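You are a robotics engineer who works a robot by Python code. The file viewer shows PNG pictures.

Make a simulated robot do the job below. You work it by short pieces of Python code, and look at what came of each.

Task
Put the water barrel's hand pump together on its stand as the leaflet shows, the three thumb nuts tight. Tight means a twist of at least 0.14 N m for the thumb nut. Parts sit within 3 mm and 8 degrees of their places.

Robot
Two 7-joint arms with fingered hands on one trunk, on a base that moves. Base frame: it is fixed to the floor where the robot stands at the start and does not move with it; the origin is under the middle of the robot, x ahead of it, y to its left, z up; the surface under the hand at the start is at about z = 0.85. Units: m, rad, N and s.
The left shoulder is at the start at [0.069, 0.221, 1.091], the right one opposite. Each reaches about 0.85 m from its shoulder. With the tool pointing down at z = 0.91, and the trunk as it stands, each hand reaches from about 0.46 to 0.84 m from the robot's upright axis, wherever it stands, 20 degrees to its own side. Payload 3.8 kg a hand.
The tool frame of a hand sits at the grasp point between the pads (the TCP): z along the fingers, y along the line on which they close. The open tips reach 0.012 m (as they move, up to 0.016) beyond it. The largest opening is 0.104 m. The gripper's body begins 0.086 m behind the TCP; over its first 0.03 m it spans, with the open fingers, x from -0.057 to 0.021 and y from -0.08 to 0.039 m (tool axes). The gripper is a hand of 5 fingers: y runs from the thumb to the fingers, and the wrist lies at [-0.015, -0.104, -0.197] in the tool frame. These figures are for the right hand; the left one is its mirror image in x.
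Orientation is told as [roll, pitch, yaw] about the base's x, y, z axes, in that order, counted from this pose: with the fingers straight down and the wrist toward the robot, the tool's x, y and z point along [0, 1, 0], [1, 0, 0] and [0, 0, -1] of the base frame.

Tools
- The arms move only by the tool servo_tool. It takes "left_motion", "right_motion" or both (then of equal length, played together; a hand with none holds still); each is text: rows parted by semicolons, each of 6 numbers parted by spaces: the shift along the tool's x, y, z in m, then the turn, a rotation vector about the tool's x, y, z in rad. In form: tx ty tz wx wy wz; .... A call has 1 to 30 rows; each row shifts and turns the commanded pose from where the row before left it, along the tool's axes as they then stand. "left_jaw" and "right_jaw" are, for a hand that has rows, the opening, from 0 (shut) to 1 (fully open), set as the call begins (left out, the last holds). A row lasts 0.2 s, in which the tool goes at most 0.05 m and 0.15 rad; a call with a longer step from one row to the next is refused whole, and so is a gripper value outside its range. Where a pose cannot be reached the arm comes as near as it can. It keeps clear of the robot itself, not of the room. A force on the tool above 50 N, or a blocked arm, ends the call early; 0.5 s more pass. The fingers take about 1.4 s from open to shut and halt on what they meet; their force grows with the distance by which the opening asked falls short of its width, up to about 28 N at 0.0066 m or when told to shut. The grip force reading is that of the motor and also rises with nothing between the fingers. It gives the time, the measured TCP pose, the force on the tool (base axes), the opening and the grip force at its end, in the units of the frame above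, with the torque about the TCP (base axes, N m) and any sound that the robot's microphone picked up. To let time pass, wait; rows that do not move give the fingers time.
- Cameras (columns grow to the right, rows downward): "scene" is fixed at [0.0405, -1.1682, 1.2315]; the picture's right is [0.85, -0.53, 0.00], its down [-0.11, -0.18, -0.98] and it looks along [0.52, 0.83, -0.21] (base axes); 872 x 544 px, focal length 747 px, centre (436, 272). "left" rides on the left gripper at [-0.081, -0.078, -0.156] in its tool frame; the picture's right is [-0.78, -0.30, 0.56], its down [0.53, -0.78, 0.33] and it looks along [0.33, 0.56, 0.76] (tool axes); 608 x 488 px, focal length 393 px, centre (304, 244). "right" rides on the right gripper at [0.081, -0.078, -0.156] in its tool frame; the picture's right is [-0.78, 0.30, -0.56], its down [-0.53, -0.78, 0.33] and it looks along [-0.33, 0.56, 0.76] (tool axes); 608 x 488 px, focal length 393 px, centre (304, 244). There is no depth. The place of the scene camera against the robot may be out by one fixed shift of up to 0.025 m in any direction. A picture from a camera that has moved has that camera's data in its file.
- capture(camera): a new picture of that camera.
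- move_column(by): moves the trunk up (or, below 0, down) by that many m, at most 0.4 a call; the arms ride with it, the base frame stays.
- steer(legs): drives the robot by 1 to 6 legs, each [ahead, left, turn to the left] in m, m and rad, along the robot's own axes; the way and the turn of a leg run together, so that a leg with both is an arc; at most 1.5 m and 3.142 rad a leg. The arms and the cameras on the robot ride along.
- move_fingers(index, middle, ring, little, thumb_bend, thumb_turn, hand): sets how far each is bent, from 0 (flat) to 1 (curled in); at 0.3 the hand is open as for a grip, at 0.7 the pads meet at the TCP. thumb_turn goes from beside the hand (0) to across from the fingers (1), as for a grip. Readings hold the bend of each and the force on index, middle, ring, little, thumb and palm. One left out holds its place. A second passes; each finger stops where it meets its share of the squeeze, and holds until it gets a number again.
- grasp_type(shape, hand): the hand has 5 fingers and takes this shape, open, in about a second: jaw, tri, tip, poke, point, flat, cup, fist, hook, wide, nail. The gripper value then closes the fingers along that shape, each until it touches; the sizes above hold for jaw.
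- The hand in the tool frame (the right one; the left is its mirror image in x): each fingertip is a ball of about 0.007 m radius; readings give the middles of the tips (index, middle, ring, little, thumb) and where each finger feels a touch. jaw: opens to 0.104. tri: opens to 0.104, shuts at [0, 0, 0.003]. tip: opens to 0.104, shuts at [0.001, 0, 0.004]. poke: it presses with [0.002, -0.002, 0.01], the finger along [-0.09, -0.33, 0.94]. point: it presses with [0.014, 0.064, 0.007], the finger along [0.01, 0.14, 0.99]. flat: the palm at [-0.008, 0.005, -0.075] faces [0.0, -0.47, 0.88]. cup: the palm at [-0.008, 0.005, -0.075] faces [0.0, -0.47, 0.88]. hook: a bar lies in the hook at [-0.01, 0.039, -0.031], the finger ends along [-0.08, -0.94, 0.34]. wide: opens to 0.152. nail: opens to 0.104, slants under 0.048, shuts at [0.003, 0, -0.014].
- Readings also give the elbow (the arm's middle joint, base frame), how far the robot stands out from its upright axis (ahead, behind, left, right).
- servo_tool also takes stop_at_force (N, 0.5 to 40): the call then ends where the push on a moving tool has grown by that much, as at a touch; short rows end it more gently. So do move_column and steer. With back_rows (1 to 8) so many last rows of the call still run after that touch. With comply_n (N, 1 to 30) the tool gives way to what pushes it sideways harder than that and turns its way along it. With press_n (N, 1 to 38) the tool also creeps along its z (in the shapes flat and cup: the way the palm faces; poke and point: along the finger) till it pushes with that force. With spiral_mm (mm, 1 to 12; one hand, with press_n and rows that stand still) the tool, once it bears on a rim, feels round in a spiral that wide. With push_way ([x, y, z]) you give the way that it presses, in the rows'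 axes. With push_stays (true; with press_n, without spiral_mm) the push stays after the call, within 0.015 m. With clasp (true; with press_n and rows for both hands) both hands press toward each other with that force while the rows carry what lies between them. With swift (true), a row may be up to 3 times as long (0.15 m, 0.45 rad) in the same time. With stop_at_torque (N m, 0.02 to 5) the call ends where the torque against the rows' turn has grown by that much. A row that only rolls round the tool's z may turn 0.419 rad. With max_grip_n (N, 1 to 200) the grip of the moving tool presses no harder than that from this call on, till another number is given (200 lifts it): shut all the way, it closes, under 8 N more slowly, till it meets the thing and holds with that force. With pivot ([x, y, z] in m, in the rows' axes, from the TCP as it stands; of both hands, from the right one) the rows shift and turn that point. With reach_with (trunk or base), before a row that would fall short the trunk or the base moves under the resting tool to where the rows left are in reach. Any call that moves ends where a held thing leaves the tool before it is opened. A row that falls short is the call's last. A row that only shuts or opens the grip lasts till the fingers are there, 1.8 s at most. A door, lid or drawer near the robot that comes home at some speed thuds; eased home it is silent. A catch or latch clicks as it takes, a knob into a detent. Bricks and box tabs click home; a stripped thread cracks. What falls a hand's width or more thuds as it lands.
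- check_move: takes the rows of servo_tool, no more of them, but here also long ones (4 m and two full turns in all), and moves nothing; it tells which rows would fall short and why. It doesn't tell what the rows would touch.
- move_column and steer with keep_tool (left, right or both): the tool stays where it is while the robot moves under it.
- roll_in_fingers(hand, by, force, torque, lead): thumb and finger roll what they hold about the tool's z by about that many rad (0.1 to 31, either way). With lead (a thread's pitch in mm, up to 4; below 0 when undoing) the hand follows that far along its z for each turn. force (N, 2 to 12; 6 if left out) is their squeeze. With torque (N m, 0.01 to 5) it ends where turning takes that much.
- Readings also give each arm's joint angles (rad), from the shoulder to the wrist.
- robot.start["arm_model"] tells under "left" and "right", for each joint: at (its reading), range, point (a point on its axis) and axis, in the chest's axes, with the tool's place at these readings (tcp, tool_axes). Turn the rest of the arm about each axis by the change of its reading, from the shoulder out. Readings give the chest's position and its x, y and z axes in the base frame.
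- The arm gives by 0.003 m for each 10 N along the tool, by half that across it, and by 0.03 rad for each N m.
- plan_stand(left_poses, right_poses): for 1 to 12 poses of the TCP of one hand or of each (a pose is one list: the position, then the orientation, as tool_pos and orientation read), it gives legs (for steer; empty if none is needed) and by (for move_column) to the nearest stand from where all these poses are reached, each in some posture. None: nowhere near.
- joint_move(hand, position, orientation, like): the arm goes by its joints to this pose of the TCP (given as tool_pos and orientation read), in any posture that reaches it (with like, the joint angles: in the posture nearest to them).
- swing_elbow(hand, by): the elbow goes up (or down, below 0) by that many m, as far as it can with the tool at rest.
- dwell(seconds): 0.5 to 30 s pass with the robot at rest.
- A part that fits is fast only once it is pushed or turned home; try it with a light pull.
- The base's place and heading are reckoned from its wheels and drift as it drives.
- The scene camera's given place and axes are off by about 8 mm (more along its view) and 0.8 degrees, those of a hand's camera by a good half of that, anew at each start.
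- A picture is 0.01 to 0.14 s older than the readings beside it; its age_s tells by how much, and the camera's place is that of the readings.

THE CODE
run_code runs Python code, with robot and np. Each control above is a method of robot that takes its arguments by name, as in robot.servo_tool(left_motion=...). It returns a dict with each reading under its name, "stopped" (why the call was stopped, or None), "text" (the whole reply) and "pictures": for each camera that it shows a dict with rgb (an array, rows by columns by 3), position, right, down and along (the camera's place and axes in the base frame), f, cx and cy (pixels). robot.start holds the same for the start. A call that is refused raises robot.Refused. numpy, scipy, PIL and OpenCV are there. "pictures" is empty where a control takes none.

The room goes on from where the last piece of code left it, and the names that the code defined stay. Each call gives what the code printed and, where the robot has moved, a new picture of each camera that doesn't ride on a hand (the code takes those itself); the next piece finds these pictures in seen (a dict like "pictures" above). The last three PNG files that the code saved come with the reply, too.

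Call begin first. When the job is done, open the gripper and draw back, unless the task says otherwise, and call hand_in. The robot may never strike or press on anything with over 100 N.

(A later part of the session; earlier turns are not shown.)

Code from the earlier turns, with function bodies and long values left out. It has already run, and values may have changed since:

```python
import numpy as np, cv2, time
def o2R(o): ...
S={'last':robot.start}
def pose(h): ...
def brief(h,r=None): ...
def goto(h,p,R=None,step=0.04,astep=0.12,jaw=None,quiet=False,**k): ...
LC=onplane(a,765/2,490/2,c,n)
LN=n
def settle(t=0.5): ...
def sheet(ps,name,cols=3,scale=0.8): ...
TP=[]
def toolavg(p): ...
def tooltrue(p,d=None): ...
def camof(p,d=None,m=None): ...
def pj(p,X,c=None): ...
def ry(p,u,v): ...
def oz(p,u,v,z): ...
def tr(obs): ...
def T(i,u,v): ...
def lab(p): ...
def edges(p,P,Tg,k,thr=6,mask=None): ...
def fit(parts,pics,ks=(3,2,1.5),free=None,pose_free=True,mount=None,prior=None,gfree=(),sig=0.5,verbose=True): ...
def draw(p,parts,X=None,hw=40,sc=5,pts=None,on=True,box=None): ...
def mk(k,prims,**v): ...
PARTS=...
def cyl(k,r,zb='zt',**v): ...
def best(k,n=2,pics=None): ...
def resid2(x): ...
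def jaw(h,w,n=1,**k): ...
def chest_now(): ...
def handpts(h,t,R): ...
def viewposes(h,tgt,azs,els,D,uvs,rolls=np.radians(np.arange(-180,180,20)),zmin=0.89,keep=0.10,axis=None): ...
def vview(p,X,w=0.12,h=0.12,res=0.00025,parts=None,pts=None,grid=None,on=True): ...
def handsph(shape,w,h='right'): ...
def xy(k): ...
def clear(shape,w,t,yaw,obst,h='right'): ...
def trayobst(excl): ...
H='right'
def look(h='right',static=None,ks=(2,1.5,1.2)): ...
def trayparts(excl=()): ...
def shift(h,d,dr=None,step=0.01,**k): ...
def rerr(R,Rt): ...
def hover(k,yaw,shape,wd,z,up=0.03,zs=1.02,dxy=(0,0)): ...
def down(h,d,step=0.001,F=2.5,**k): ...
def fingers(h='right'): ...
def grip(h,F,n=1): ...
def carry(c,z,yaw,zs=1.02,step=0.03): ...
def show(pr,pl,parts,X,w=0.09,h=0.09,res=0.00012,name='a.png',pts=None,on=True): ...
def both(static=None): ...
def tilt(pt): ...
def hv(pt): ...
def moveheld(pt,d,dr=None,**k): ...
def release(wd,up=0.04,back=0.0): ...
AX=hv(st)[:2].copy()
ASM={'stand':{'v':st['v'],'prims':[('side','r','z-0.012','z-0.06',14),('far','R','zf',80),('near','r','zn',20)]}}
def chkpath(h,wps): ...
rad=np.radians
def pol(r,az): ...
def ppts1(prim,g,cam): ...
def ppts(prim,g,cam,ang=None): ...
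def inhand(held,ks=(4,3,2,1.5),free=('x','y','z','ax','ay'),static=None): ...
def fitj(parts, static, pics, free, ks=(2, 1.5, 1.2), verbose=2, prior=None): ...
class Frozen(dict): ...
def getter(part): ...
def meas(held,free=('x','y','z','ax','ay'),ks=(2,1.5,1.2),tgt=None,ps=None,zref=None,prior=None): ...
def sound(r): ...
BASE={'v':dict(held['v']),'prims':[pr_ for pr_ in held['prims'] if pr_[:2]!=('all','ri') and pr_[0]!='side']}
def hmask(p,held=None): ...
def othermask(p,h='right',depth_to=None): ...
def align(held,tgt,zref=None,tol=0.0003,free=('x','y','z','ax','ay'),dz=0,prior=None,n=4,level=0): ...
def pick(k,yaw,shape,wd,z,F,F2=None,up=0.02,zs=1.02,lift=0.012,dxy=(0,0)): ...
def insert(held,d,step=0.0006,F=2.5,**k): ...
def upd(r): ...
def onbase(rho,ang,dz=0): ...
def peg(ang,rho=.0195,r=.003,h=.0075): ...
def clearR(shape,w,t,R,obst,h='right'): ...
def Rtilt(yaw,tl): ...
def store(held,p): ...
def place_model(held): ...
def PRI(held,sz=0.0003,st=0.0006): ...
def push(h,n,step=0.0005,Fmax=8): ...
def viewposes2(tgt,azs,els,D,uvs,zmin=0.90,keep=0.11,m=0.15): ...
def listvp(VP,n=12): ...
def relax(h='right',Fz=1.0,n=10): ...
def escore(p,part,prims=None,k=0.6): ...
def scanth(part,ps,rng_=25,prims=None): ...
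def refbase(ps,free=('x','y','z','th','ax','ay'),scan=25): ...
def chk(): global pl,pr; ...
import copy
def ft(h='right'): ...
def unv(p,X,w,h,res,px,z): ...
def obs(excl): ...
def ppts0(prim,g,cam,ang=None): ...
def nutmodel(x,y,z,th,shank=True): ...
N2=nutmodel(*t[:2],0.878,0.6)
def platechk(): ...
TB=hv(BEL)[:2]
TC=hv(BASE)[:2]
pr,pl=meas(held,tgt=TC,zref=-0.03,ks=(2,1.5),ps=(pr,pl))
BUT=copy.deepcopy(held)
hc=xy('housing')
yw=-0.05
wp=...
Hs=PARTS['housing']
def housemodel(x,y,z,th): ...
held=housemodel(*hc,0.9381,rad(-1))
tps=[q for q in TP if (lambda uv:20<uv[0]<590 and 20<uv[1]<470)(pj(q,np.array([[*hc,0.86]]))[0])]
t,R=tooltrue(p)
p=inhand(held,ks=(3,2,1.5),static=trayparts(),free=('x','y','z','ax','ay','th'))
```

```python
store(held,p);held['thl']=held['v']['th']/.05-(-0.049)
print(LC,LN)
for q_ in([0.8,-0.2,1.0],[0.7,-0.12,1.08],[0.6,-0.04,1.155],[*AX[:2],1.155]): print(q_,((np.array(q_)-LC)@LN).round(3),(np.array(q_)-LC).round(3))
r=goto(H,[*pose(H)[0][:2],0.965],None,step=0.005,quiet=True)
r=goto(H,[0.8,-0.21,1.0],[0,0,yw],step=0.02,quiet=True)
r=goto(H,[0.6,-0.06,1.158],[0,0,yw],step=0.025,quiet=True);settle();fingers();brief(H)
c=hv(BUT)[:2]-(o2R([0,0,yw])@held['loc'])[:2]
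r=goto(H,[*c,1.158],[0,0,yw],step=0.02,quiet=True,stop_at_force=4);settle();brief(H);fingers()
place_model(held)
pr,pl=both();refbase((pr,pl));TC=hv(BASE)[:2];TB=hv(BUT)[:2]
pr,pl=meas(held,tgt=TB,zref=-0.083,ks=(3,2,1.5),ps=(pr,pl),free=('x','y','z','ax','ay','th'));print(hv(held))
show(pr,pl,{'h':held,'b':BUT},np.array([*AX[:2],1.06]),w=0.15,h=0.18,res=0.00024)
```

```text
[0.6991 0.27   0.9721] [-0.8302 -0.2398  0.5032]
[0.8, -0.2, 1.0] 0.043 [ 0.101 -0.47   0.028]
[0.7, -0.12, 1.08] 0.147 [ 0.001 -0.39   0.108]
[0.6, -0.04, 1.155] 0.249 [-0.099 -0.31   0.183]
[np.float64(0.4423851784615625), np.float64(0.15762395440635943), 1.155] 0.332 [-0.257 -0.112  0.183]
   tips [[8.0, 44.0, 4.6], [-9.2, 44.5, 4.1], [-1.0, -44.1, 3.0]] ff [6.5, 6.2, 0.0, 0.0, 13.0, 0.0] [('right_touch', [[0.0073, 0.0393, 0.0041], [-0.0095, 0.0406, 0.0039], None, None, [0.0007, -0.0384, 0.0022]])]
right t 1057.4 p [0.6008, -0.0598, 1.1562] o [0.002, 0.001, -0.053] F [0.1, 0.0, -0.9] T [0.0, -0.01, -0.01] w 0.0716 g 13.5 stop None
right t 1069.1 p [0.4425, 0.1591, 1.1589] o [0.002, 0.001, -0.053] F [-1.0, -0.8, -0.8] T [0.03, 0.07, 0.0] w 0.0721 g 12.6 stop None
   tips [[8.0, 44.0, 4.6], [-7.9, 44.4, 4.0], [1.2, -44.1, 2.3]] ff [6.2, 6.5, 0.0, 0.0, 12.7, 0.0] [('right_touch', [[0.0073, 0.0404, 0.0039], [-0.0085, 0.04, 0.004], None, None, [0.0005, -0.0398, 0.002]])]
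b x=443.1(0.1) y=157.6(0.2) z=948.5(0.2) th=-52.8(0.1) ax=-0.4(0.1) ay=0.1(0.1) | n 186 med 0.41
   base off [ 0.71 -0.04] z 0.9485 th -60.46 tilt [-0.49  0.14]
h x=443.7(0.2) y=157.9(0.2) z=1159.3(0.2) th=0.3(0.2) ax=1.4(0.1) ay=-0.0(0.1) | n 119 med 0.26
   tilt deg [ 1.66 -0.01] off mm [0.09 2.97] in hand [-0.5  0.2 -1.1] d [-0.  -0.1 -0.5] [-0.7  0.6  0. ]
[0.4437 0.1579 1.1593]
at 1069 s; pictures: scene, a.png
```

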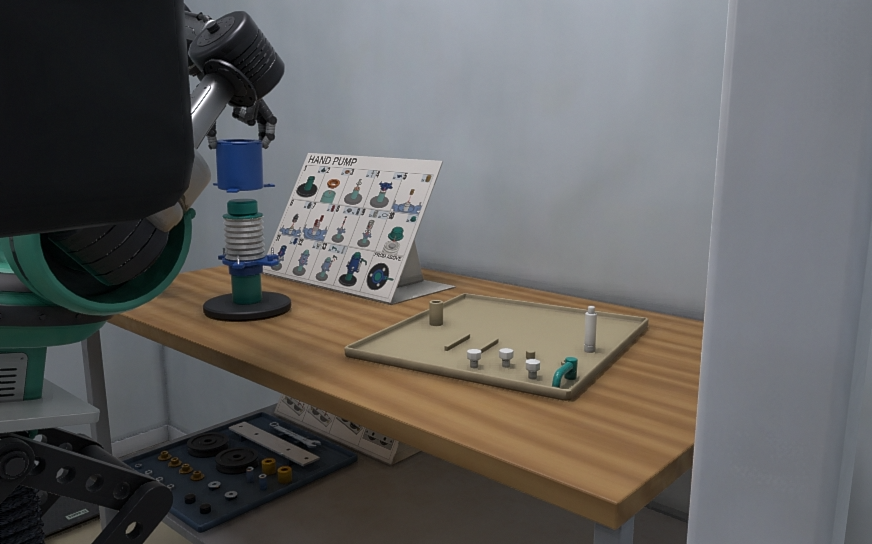

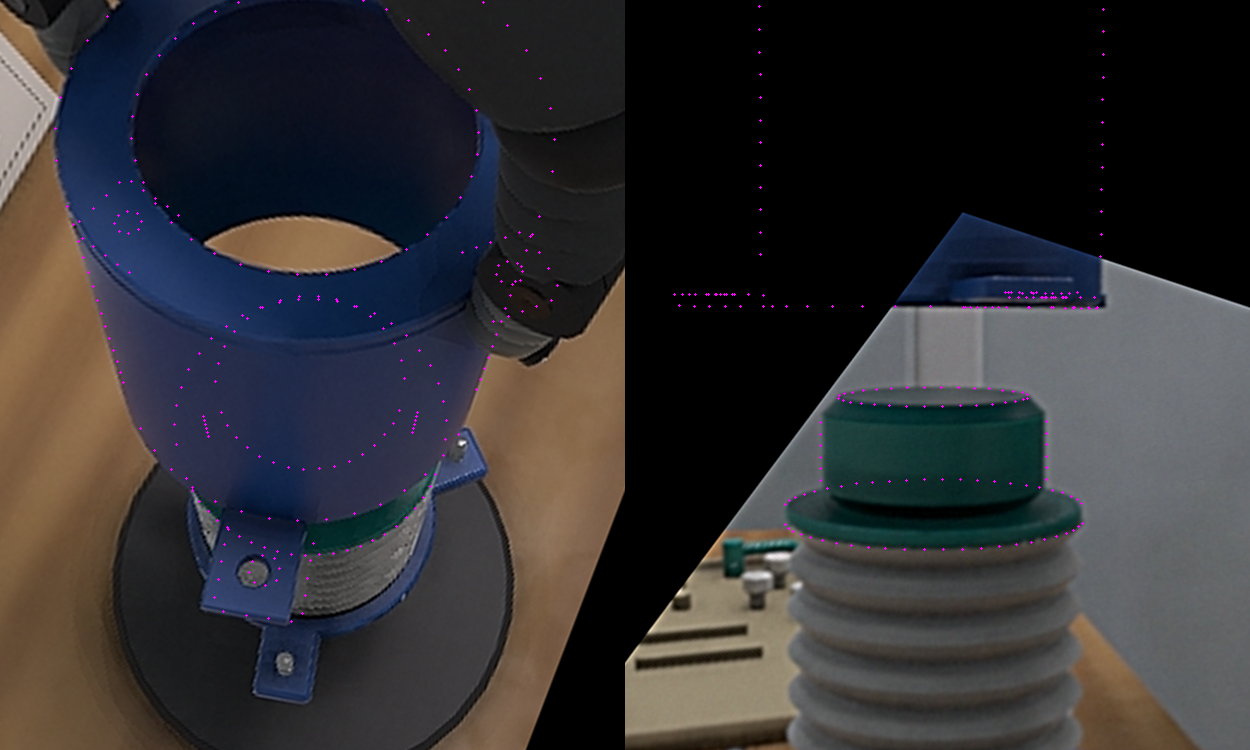

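```python
FR=('x','y','z','ax','ay','th')
r=moveheld(held,[0,-0.0015,-0.032],step=0.004,stop_at_force=2.5)
held['prims']=[q for q in held['prims'] if not (q[0] in('arm','at') and q[1]==240)]
pr,pl=both()
scanth(held,(pr,pl),5)
pr,pl=meas(held,tgt=TB,zref=-0.083,ks=(3,2,1.5),ps=(pr,pl),free=FR);print(hv(held),np.degrees(held['v']['th']/.05));brief(H)
show(pr,pl,{'h':held,'b':BUT},np.array([*AX[:2],1.05]),w=0.15,h=0.16,res=0.00022)
```

```text
h x=443.6(0.2) y=155.5(0.2) z=1127.8(0.2) th=-1.1(0.1) ax=2.0(0.1) ay=0.3(0.1) | n 125 med 0.20
   tilt deg [2.3  0.35] off mm [-0.51  1.55] in hand [-0.8 -0.  -1.3] d [-0.2  0.2 -0.5] [-0.6  0.4  0. ]
[0.4436 0.1555 1.1278] -1.2942577810075016
right t 1071.9 p [0.4439, 0.1562, 1.127] o [-0.005, 0.008, -0.052] F [0.7, 0.6, -0.9] T [-0.04, -0.01, -0.03] w 0.0716 g 13.1 stop None
at 1072 s; pictures: scene, a.png
```

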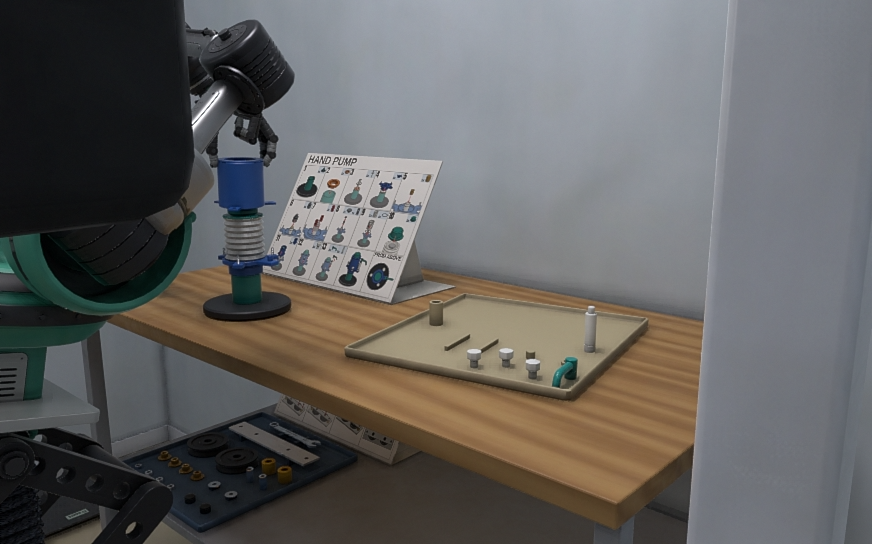

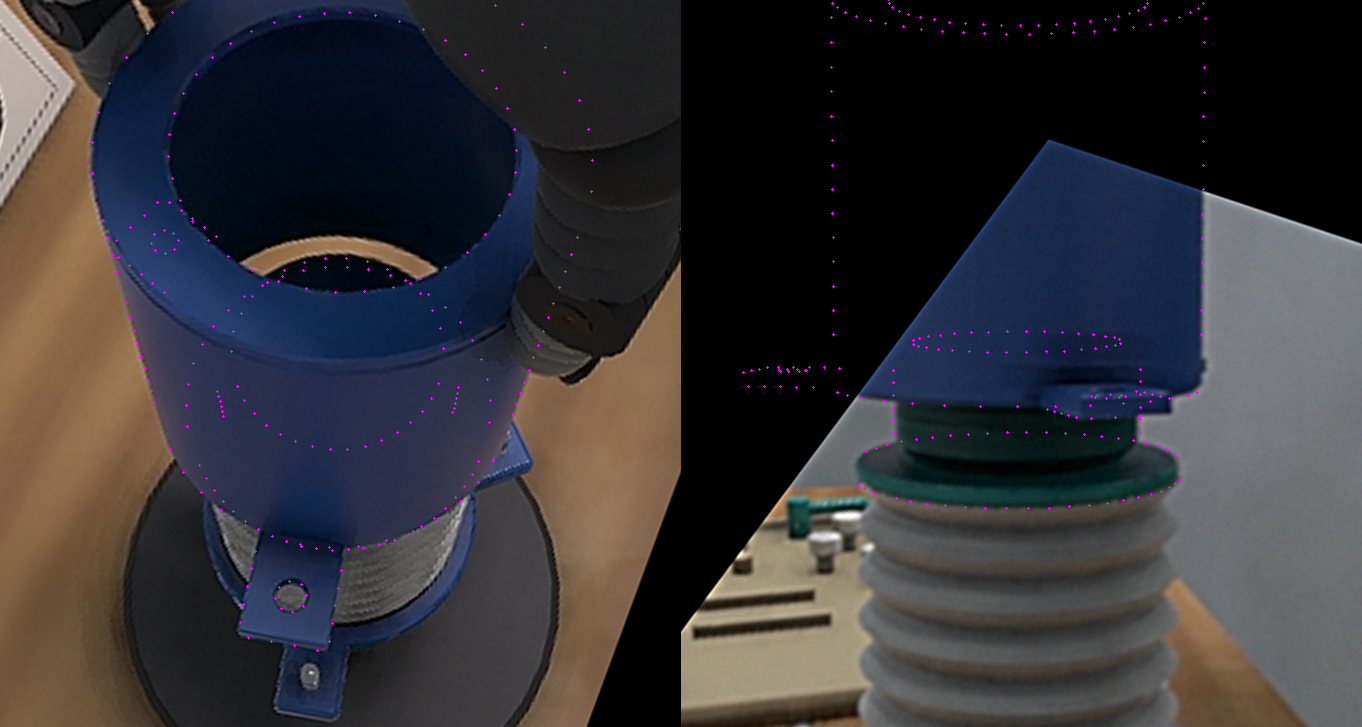

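```python
Lh=-0.083
def dth(): return (BASE['v']['th']/.05+rad(60))-held['v']['th']/.05
def hfix(tgt,dz,lev=0.9,k=1.0,**kw):
    tl=tilt(held);dr=np.r_[-tl[:2]*lev,dth()*lev]
    # keep the bottom centre as the reference
    d=np.r_[-held['off']*k,dz]-np.cross(dr,[0,0,Lh])
    return moveheld(held,d,dr,**kw)
for it in range(3):
    hfix(TB,-0.005 if it<2 else -0.002,step=0.003,stop_at_force=2.5)
    pr,pl=meas(held,tgt=TB,zref=Lh,ks=(3,2,1.5),free=FR);print(hv(held),'dth',np.degrees(dth()).round(2))
brief(H)
show(pr,pl,{'h':held,'b':BUT},np.array([*AX[:2],1.05]),w=0.15,h=0.16,res=0.00022)
```

```text
h x=443.0(0.2) y=156.8(0.2) z=1121.8(0.2) th=-0.6(0.1) ax=0.4(0.1) ay=-0.0(0.1) | n 132 med 0.19
   tilt deg [ 0.46 -0.01] off mm [-0.64  0.11] in hand [-0.8 -0.1 -1.5] d [-0.7 -0.7  0.3] [-0.5  0.2 -0.1]
[0.443  0.1568 1.1218] dth 0.28
h x=443.7(0.1) y=157.9(0.2) z=1117.0(0.2) th=-0.3(0.1) ax=-0.1(0.1) ay=-0.2(0.1) | n 130 med 0.20
   tilt deg [-0.16 -0.18] off mm [0.32 0.35] in hand [-0.8  0.  -1.3] d [ 0.  -0.1 -0.3] [-0.6  0.4 -0.1]
[0.4437 0.1579 1.117 ] dth -0.16
h x=443.3(0.1) y=157.3(0.2) z=1115.4(0.2) th=-0.2(0.1) ax=-0.1(0.1) ay=-0.2(0.1) | n 129 med 0.21
   tilt deg [-0.14 -0.19] off mm [-0.02 -0.17] in hand [-0.8  0.  -1.4] d [-0.   0.4  0.3] [-0.7  0.3 -0.2]
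[0.4433 0.1573 1.1154] dth -0.2
right t 1076.3 p [0.4432, 0.1573, 1.1134] o [-0.047, -0.005, -0.032] F [0.0, 0.1, -0.6] T [-0.02, 0.01, -0.05] w 0.0716 g 12.8 stop None
at 1076 s; pictures: scene, a.png
```

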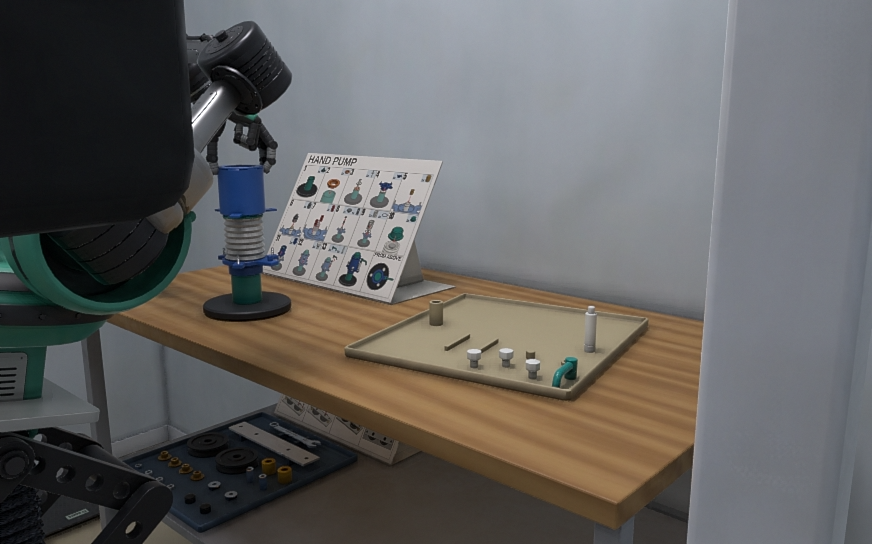

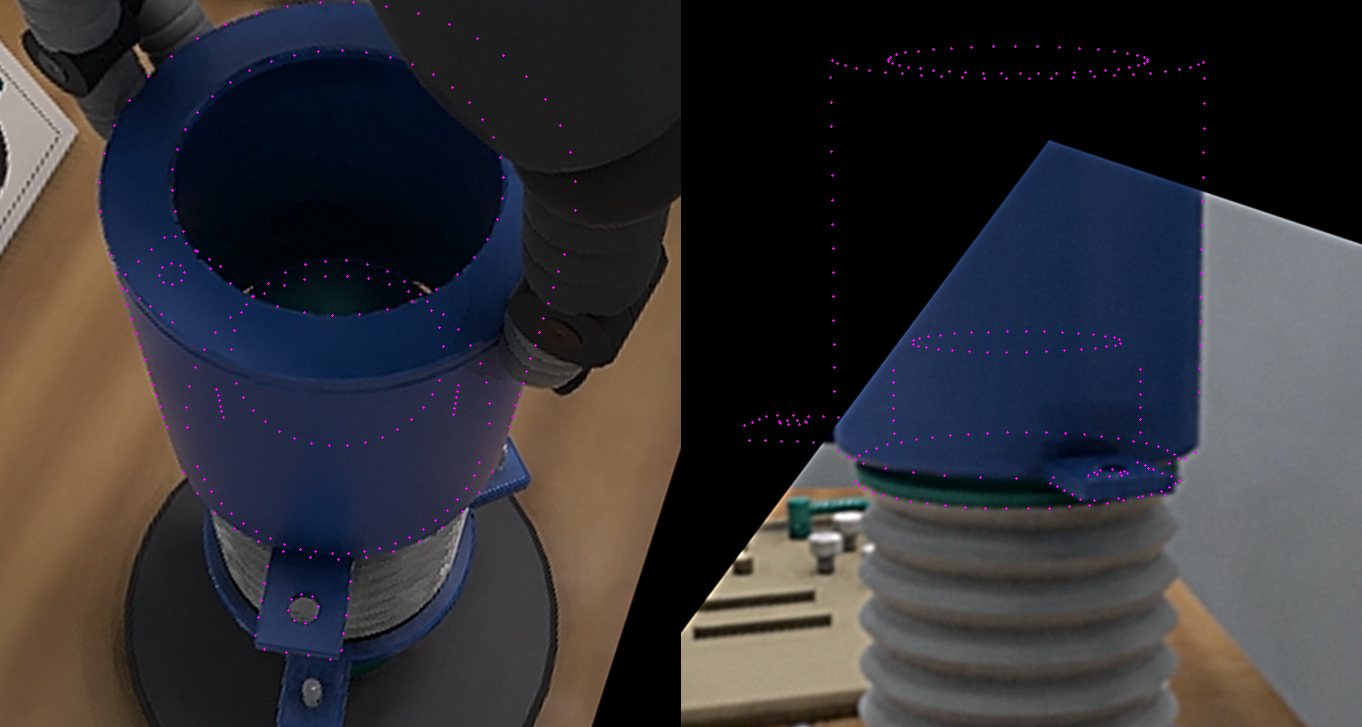

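```python
w=insert(held,0.012,step=0.001,F=2.5)
pr,pl=meas(held,tgt=TB,zref=Lh,ks=(3,2,1.5),free=FR);print(hv(held),'dth',np.degrees(dth()).round(2))
if w>0.0095:
  for it in range(4):
    z0=pose(H)[0][2];zm=held['v']['z']
    r=hfix((TB+TC)/2,-0.011,lev=0.5,k=0.7,step=0.0015,stop_at_force=2.5);held['v']['z']=zm-(z0-pose(H)[0][2])
    pr,pl=meas(held,tgt=(TB+TC)/2,zref=Lh,ks=(3,2,1.5),free=FR);print(hv(held),'dth',np.degrees(dth()).round(2),r['stopped'],S['last'][H+'_mean force'])
    if r['stopped']: break
show(pr,pl,{'h':held},np.array([*AX[:2],1.0]),w=0.15,h=0.16,res=0.00022)
```

```text
right t 1079.5 p [0.4441, 0.1564, 1.1021] o [-0.047, -0.003, -0.032] F [0.9, 0.1, -1.3] T [0.04, 0.0, 0.01] w 0.0715 g 13.3 stop None
   tips [[8.0, 44.0, 4.6], [-9.3, 43.6, 3.6], [1.2, -44.1, 2.3]] ff [6.3, 6.5, 0.0, 0.0, 12.9, 0.1] [('right_touch', [[0.0071, 0.0388, 0.0049], [-0.0087, 0.0396, 0.0049], None, None, [0.0, -0.0394, 0.002]])]
went 11.3 mm [] no touch
h x=443.7(0.1) y=156.1(0.2) z=1103.4(0.1) th=-0.3(0.1) ax=0.2(0.1) ay=-0.1(0.1) | n 149 med 0.20
   tilt deg [ 0.28 -0.12] off mm [ 0.24 -0.85] in hand [-0.8 -0.  -1.4] d [-0.9  0.6 -0.4] [-0.6  0.3 -0.1]
[0.4437 0.1561 1.1034] dth -0.12
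h x=443.2(0.1) y=157.1(0.1) z=1092.1(0.1) th=-0.0(0.1) ax=0.0(0.1) ay=-0.2(0.1) | n 170 med 0.24
   tilt deg [ 0.02 -0.2 ] off mm [ 0.18 -0.28] in hand [-0.8 -0.  -1.4] d [-0.4  0.1 -0.3] [-0.7  0.6  0. ]
[0.4432 0.1571 1.0921] dth -0.42 None [-0.01, -0.03, -1.22]
h x=443.5(0.1) y=157.6(0.1) z=1080.5(0.1) th=-0.6(0.1) ax=0.3(0.1) ay=0.3(0.1) | n 202 med 0.27
   tilt deg [0.35 0.38] off mm [-0.42  0.62] in hand [-0.9 -0.  -1.5] d [-0.3 -0.   0.1] [-0.7  0.2 -0.2]
[0.4435 0.1576 1.0805] dth 0.2 None [-0.14, -0.24, -0.96]
h x=443.4(0.1) y=157.6(0.1) z=1068.8(0.1) th=-0.2(0.1) ax=-0.9(0.1) ay=0.1(0.1) | n 180 med 0.23
   tilt deg [-1.02  0.08] off mm [-0.03 -1.35] in hand [-0.5 -0.  -1.3] d [0.4 0.1 0.2] [-0.5  0.9  0.1]
[0.4434 0.1576 1.0688] dth -0.24 None [-0.02, 0.42, -0.67]
h x=443.0(0.1) y=157.2(0.1) z=1058.3(0.1) th=-1.5(0.1) ax=-0.8(0.1) ay=-0.1(0.1) | n 196 med 0.22
   tilt deg [-0.89 -0.16] off mm [-0.09 -1.49] in hand [-0.8 -0.6 -1.7] d [-0.1  0.1 -0.1] [-0.5  0.7 -0.3]
[0.443  0.1572 1.0583] dth 1.21 None [0.14, 0.04, -1.11]
at 1090 s; pictures: scene, a.png
```

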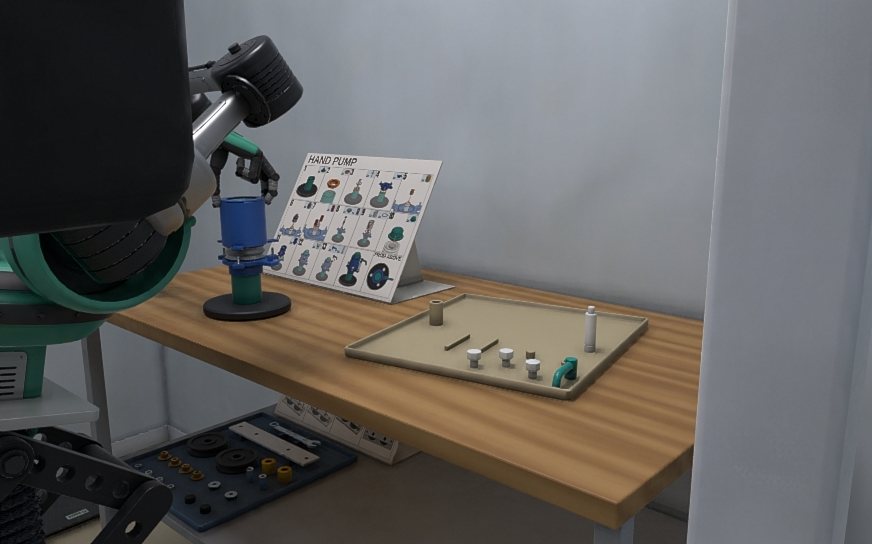

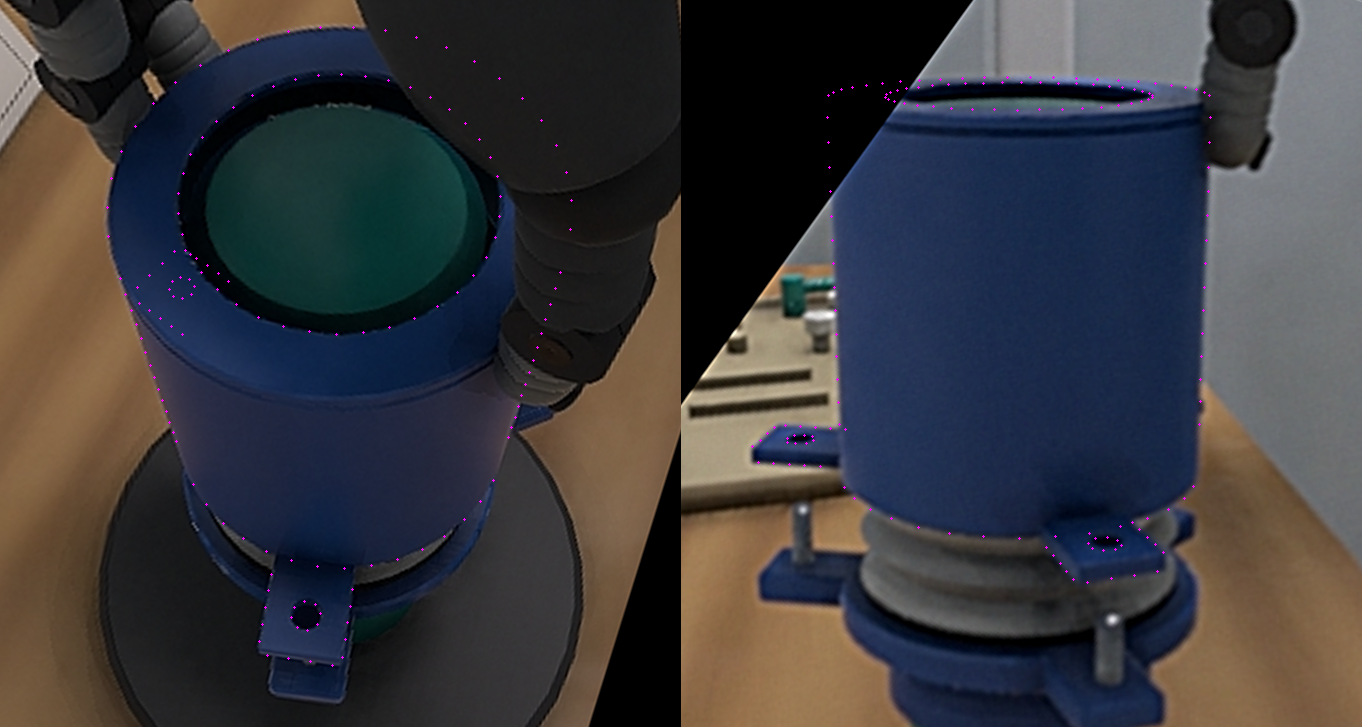

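```python
ASM.pop('bel',None)
BASE['prims']=[q for q in BASE['prims'] if q[:2]!=('far','R')]
def hm():
    global pr,pl,TC
    pr,pl=both();refbase((pr,pl),scan=3,free=('x','y','th'));TC=hv(BASE)[:2]
    pr,pl=meas(held,tgt=TC,zref=Lh,ks=(3,2,1.5),free=FR,ps=(pr,pl));print(hv(held),'dth',np.degrees(dth()).round(2),S['last'][H+'_mean force'])
BASE['v'].update(ax=0,ay=0)
hm()
for dz in(-0.004,-0.004,-0.002):
    z0=pose(H)[0][2];zm=held['v']['z']
    r=hfix(TC,dz,lev=0.8,k=0.8,step=0.001,stop_at_force=2.5);held['v']['z']=zm-(z0-pose(H)[0][2])
    hm();print(r['stopped'])
    if r['stopped']: break
show(pr,pl,{'h':held,'b':BASE},np.array([*AX[:2],0.99]),w=0.15,h=0.16,res=0.00022)
```

```text
b x=443.3(0.1) y=157.4(0.2) th=-52.7(0.1) | n 137 med 0.36
   base off [ 0.89 -0.2 ] z 0.9485 th -60.38 tilt [0. 0.]
h x=443.2(0.1) y=157.0(0.1) z=1058.3(0.1) th=-1.5(0.1) ax=-0.8(0.1) ay=-0.1(0.1) | n 197 med 0.22
   tilt deg [-0.89 -0.11] off mm [ 0.08 -1.68] in hand [-0.8 -0.6 -1.6] d [ 0.1 -0.1 -0.1] [-0.5  0.6 -0.2]
[0.4432 0.157  1.0583] dth 1.37 [0.14, 0.04, -1.11]
b x=443.2(0.1) y=157.3(0.2) th=-52.8(0.1) | n 119 med 0.30
   base off [ 0.79 -0.33] z 0.9485 th -60.55 tilt [0. 0.]
h x=443.2(0.1) y=157.1(0.1) z=1054.4(0.1) th=0.4(0.1) ax=-0.8(0.1) ay=0.2(0.1) | n 209 med 0.31
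   tilt deg [-0.96  0.19] off mm [-0.28 -1.57] in hand [-1.1 -0.6 -1.9] d [-0.  -0.3  0.3] [-0.5  0.5 -0.2]
[0.4432 0.1571 1.0544] dth -1.04 [0.12, -0.02, -1.09]
None
b x=443.0(0.1) y=157.4(0.2) th=-52.7(0.1) | n 131 med 0.29
   base off [ 0.65 -0.2 ] z 0.9485 th -60.40 tilt [0. 0.]
h x=443.2(0.1) y=158.1(0.1) z=1051.1(0.1) th=-0.6(0.1) ax=-0.1(0.1) ay=0.1(0.1) | n 198 med 0.29
   tilt deg [-0.11  0.09] off mm [0.04 0.49] in hand [-0.7 -0.6 -2. ] d [ 0.6 -0.7  0.7] [-0.6  0.4 -0.3]
[0.4432 0.1581 1.0511] dth 0.32 [-0.03, 0.24, -0.96]
None
b x=443.1(0.1) y=157.3(0.2) th=-52.7(0.1) | n 124 med 0.29
   base off [ 0.76 -0.33] z 0.9485 th -60.44 tilt [0. 0.]
h x=443.1(0.1) y=157.3(0.1) z=1048.7(0.1) th=-0.3(0.1) ax=-0.1(0.1) ay=0.1(0.1) | n 200 med 0.28
   tilt deg [-0.15  0.12] off mm [-0.26 -0.24] in hand [-0.8 -0.7 -2.2] d [-1.   0.  -0.1] [-0.6  0.6 -0.1]
[0.4431 0.1573 1.0487] dth -0.09 [-0.18, -0.2, -0.75]
None
at 1095 s; pictures: scene, a.png
```

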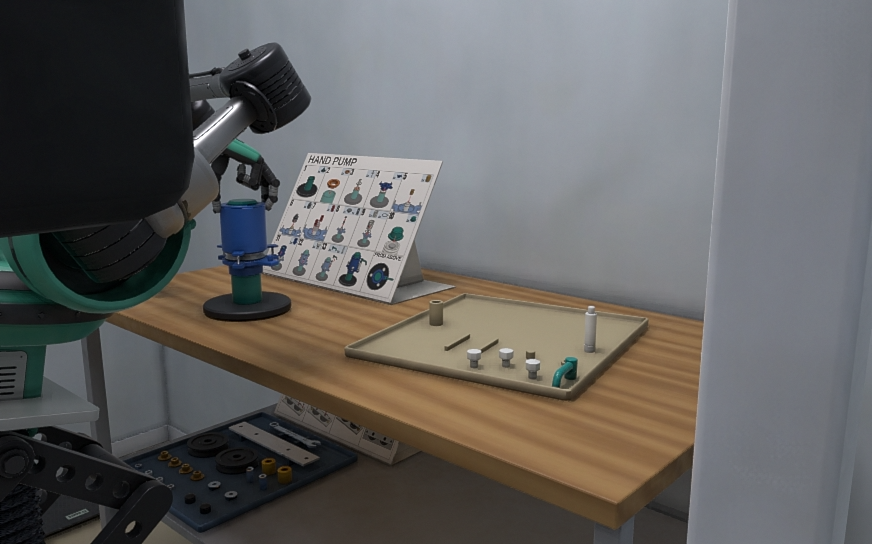

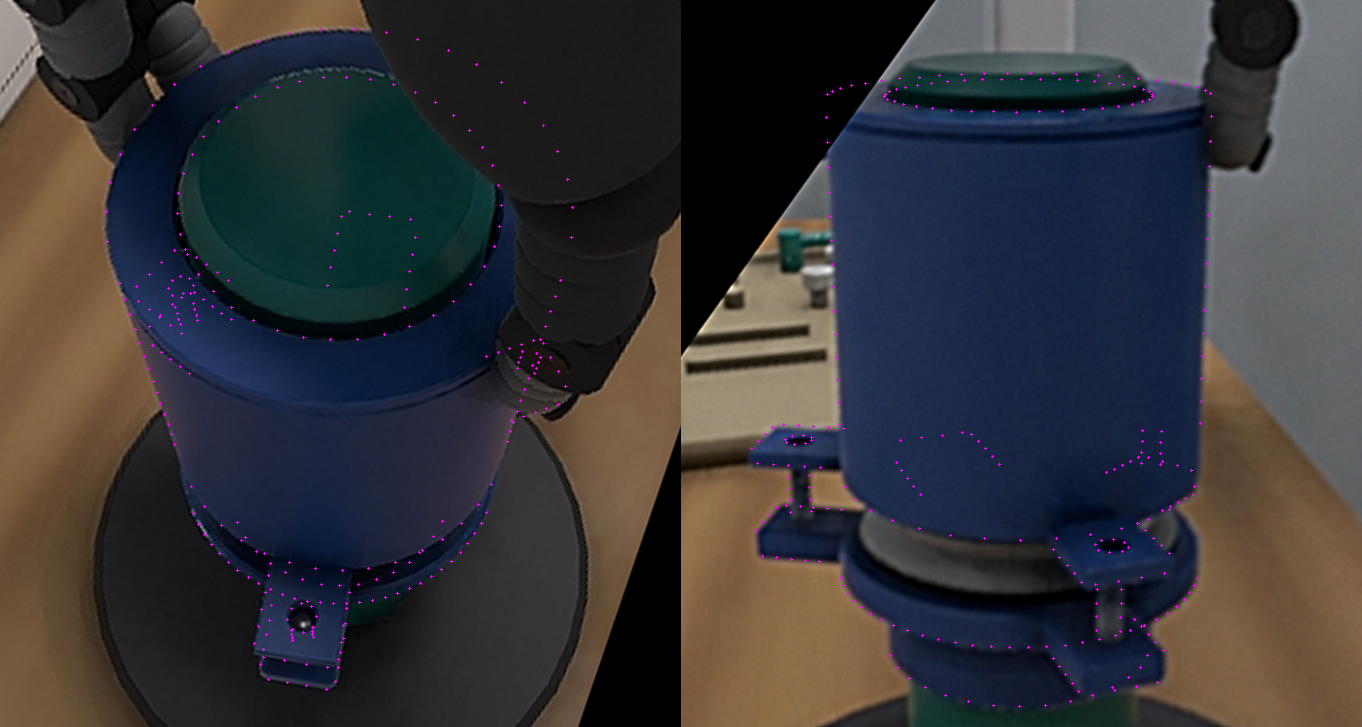

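```python
w=insert(held,0.02,step=0.0008,F=2.5)
pr,pl=meas(held,tgt=TC,zref=Lh,ks=(3,2,1.5),free=FR);print(hv(held),'dth',np.degrees(dth()).round(2))
show(pr,pl,{'h':held},np.array([*AX[:2],0.99]),w=0.15,h=0.16,res=0.00022,on=False)
```

```text
right t 1100.6 p [0.4441, 0.1585, 1.0307] o [-0.016, -0.003, -0.034] F [-0.1, 0.3, -0.4] T [0.04, -0.05, -0.04] w 0.0717 g 13.7 stop None
   tips [[9.0, 43.3, 4.2], [-8.3, 44.2, 3.9], [-0.6, -44.2, 2.9]] ff [6.1, 6.6, 0.1, 0.0, 13.0, 0.1] [('right_touch', [[0.0068, 0.0392, 0.0042], [-0.0092, 0.0387, 0.0039], None, None, [0.0001, -0.0399, 0.0015]])]
went 16.2 mm [] stopped
h x=443.0(0.1) y=157.1(0.1) z=1033.3(0.1) th=-0.2(0.1) ax=0.1(0.1) ay=0.1(0.1) | n 180 med 0.29
   tilt deg [0.1  0.14] off mm [-0.4  0. ] in hand [-0.9 -0.7 -2.5] d [-1.2 -0.1  0.2] [-0.5  0.8 -0.1]
[0.443  0.1571 1.0333] dth -0.18
at 1101 s; pictures: scene, a.png
```

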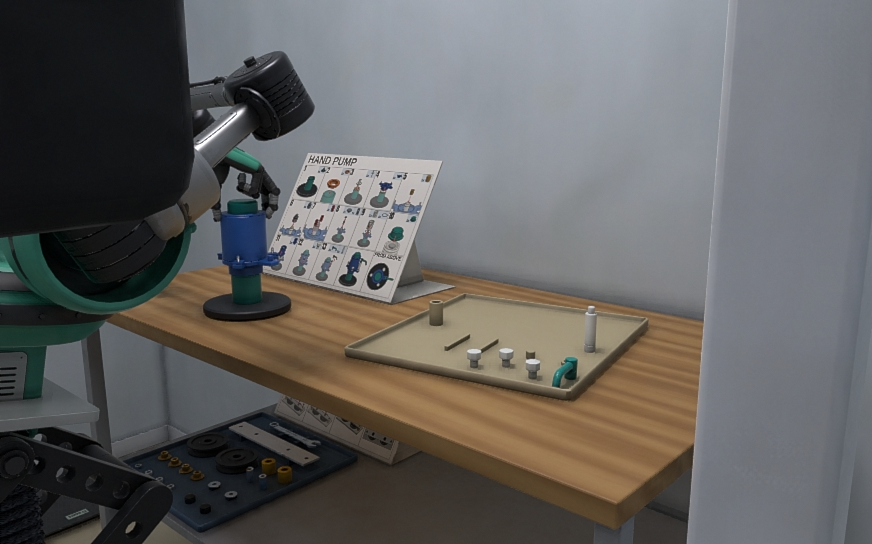

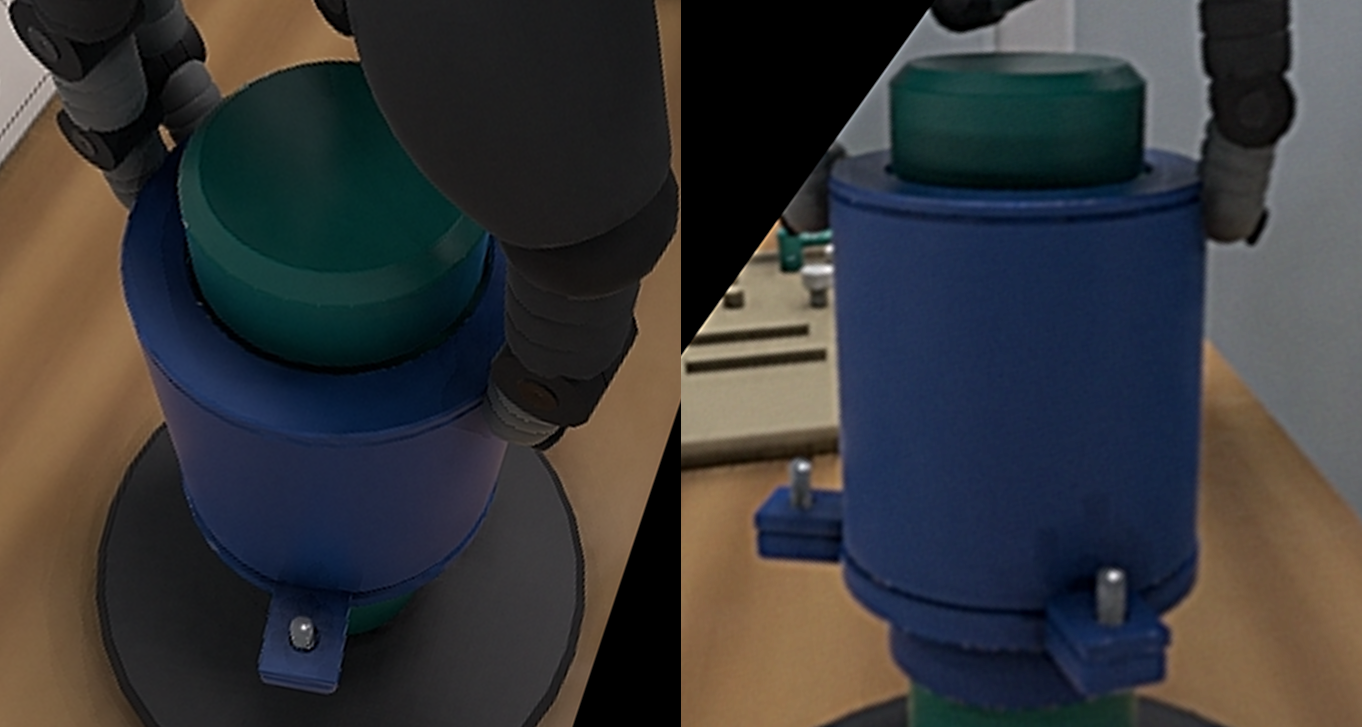

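```python
push(H,6,0.0008,5)
pr,pl=meas(held,tgt=TC,zref=Lh,ks=(2,1.5),free=FR);print(hv(held))
relax(Fz=0.5)
release(0.098,up=0.05)
pr,pl=both();refbase((pr,pl),scan=3,free=('x','y','th'));TC=hv(BASE)[:2]
pr,pl=meas(held,tgt=TC,zref=Lh,ks=(2,1.5),free=FR,ps=(pr,pl));print(hv(held),np.degrees(dth()))
HOU=copy.deepcopy(held)
show(pr,pl,{'h':held},np.array([*AX[:2],0.99]),w=0.15,h=0.16,res=0.00022,on=False)
```

```text
p [0.4441, 0.1584, 1.0304] F [-0.04, 0.0, 0.85] 
  p [0.4442, 0.1586, 1.0302] F [-0.41, 0.1, 2.36] 
  p [0.4435, 0.1577, 1.0297] F [0.84, 0.46, 4.88] 
  p [0.4436, 0.1579, 1.0297] F [-0.08, 0.15, 4.98] 
  p [0.4437, 0.158, 1.0295] F [-0.04, 0.18, 6.58] 
h x=442.7(0.1) y=157.0(0.1) z=1033.0(0.1) th=-0.1(0.1) ax=0.2(0.1) ay=-0.1(0.1) | n 176 med 0.28
   tilt deg [ 0.18 -0.08] off mm [-0.32 -0.04] in hand [-1.  -1.  -3.1] d [-0.2 -0.6  0.8] [-0.9  0.7  0. ]
[0.4427 0.157  1.033 ]
relaxed [0.07, 0.2, -0.15]
   tips [[8.9, 55.5, 4.0], [-8.9, 56.6, 3.7], [-0.3, -56.9, 1.8]] ff [0.0, 0.1, 0.0, 0.0, 0.1, 0.0] []
right t 1114.1 p [0.4427, 0.1593, 1.0805] o [-0.015, 0.0, -0.03] F [0.5, -0.2, 0.0] T [0.01, -0.01, -0.01] w 0.0967 g 0.1 stop None
b x=443.0(0.1) y=157.1(0.2) th=-52.2(0.1) | n 126 med 0.37
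   base off [ 0.64 -0.54] z 0.9485 th -59.77 tilt [0. 0.]
h x=442.2(0.1) y=156.8(0.1) z=1033.2(0.1) th=0.0(0.1) ax=0.1(0.1) ay=-0.1(0.1) | n 210 med 0.30
   tilt deg [ 0.14 -0.1 ] off mm [-0.69 -0.09] in hand [-0.9 -0.9 47. ] d [-0.  -0.7 -0.1] [-1.   0.8  0.2]
[0.4422 0.1568 1.0332] 0.1943501281117607
at 1114 s; pictures: scene, a.png
```

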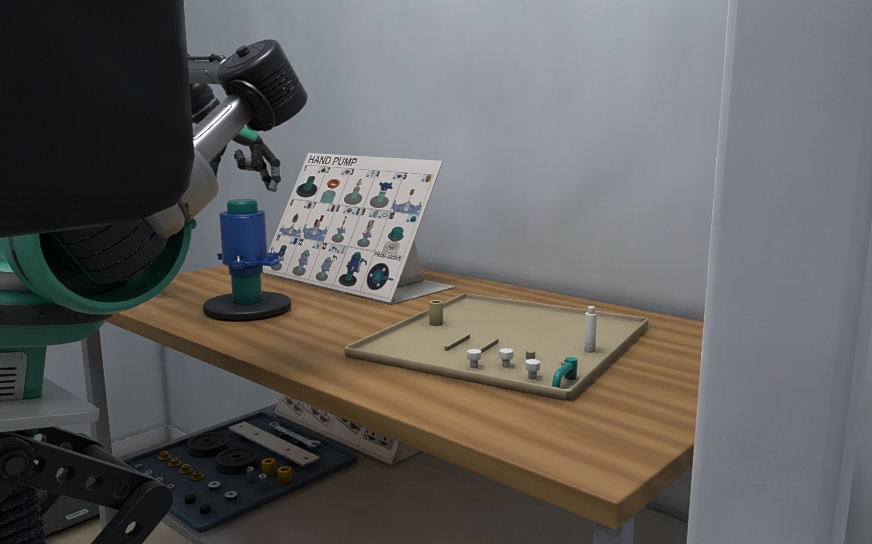

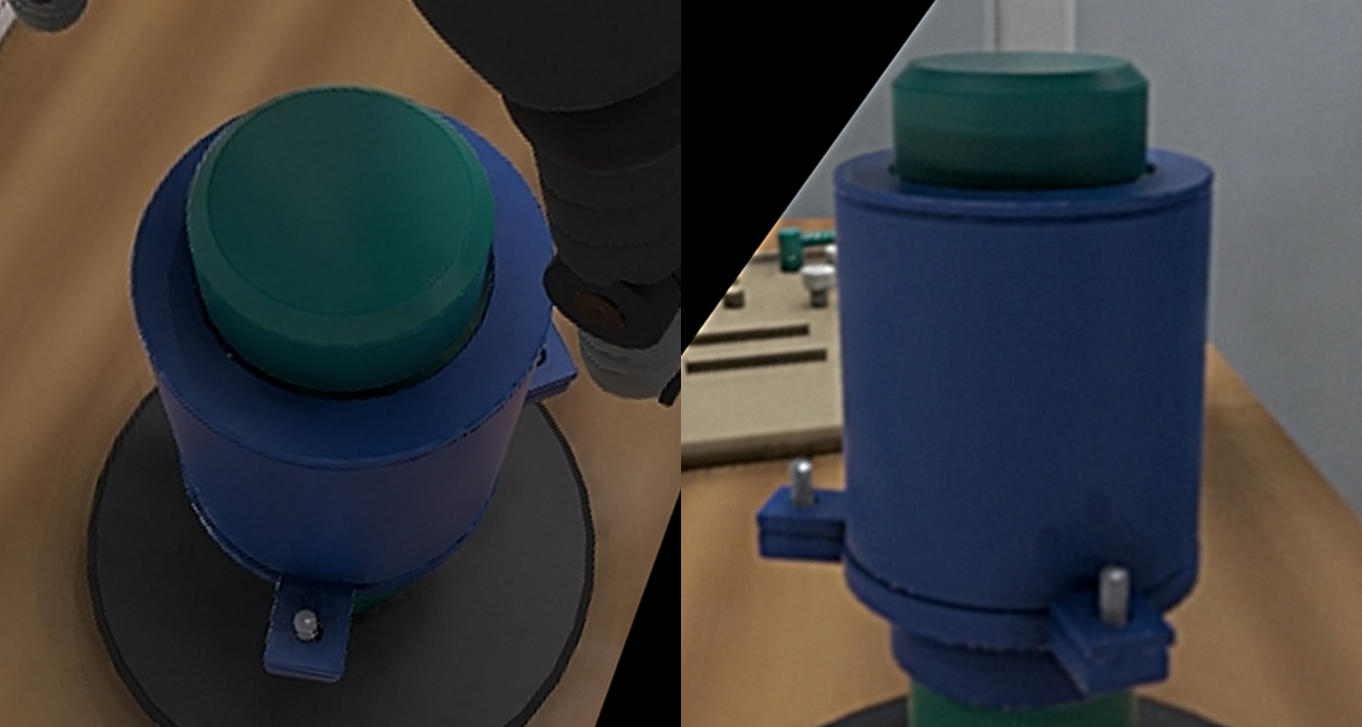

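```python
def stud(i,dz=0.0145): return onbase(0.052,[60,-60,180][i],dz)
def pumpob(): 
    c=hv(HOU)[:2];return {'hou':(c,0.040,1.0335),'but':(c,0.0272,1.055)}
for be in(-25,-20,-15,-10,0,10,15,20,25):
    s_=stud(0);a=np.arctan2(*(s_[:2]-hv(BASE)[:2])[::-1]);R=o2R([0,0,a+rad(90+be)])
    print(be,clearR('tip',0.016,[*s_[:2],0.9745],R,pumpob()),clearR('tip',0.03,[*s_[:2],0.9745],R,pumpob()))
NUT={}
for k in('nut1','nut3'):
    best=None
    tps=[q for q in TP if (lambda uv:20<uv[0]<590 and 20<uv[1]<470 and q['mask'][int(uv[1]),int(uv[0])]>0)(pj(q,np.array([[*xy(k),0.87]]))[0])]
    n=nutmodel(*xy(k),0.878,0,shank=False);n['v'].update(a=0.0097,Hh=0.0098);n['prims']=[('oct','a','z','all')]
    scanth(n,tps,23,prims=n['prims'])
    n['prims']=nutmodel(0,0,0,0,False)['prims']
    fit({k:n},tps,ks=(2,1.5),pose_free=False,free=('x','y','th'),verbose=2);NUT[k]=n;print(k,len(tps),np.degrees(n['v']['th']/.05))
NUT['nut2']=N2
for i in range(2):
    s_=stud(i);a=np.arctan2(*(s_[:2]-hv(BASE)[:2])[::-1]);print(s_,np.degrees(a))
    print(chkpath(H,[([0.6,-0.15,1.09],[0,0,0.3]),([*s_[:2],1.08],[0,0,a+rad(103)]),([*s_[:2],0.975],[0,0,a+rad(103)]),([*s_[:2],0.975],[0,0,a+rad(70)])]))
```

```text
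-25 {'hou': np.float64(-5.0), 'but': np.float64(6.1)} {'hou': np.float64(-4.5), 'but': np.float64(6.1)}
-20 {'hou': np.float64(-2.3), 'but': np.float64(8.9)} {'hou': np.float64(-1.6), 'but': np.float64(8.9)}
-15 {'hou': np.float64(0.4), 'but': np.float64(11.6)} {'hou': np.float64(1.2), 'but': np.float64(11.6)}
-10 {'hou': np.float64(3.1), 'but': np.float64(14.1)} {'hou': np.float64(4.0), 'but': np.float64(14.1)}
0 {'hou': np.float64(7.4), 'but': np.float64(14.0)} {'hou': np.float64(8.2), 'but': np.float64(14.0)}
10 {'hou': np.float64(2.5), 'but': np.float64(11.6)} {'hou': np.float64(3.3), 'but': np.float64(11.6)}
15 {'hou': np.float64(-0.1), 'but': np.float64(9.2)} {'hou': np.float64(0.6), 'but': np.float64(9.2)}
20 {'hou': np.float64(-2.7), 'but': np.float64(6.7)} {'hou': np.float64(-2.1), 'but': np.float64(6.7)}
25 {'hou': np.float64(-5.3), 'but': np.float64(4.2)} {'hou': np.float64(-4.9), 'but': np.float64(4.2)}
nut1     x=617.0(0.1) y=-335.5(0.1) z=878.0 th=2.4(1.1) ax=0.0 ay=0.0 a=9.7 Hh=9.8 rs=6.0 L=22.5 | n 102 med 0.27
nut1 5 2.7245942448015854
nut3     x=660.2(0.1) y=-414.4(0.1) z=878.0 th=-27.1(1.1) ax=0.0 ay=0.0 a=9.7 Hh=9.8 rs=6.0 L=22.5 | n 99 med 0.29
nut3 4 -31.107188774491902
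[0.495  0.1573 0.963 ] 0.22787418758524747
every row is in reach
[0.4172 0.1119 0.963 ] -119.77212581241474
every row is in reach
at 1114 s; pictures: scene
```

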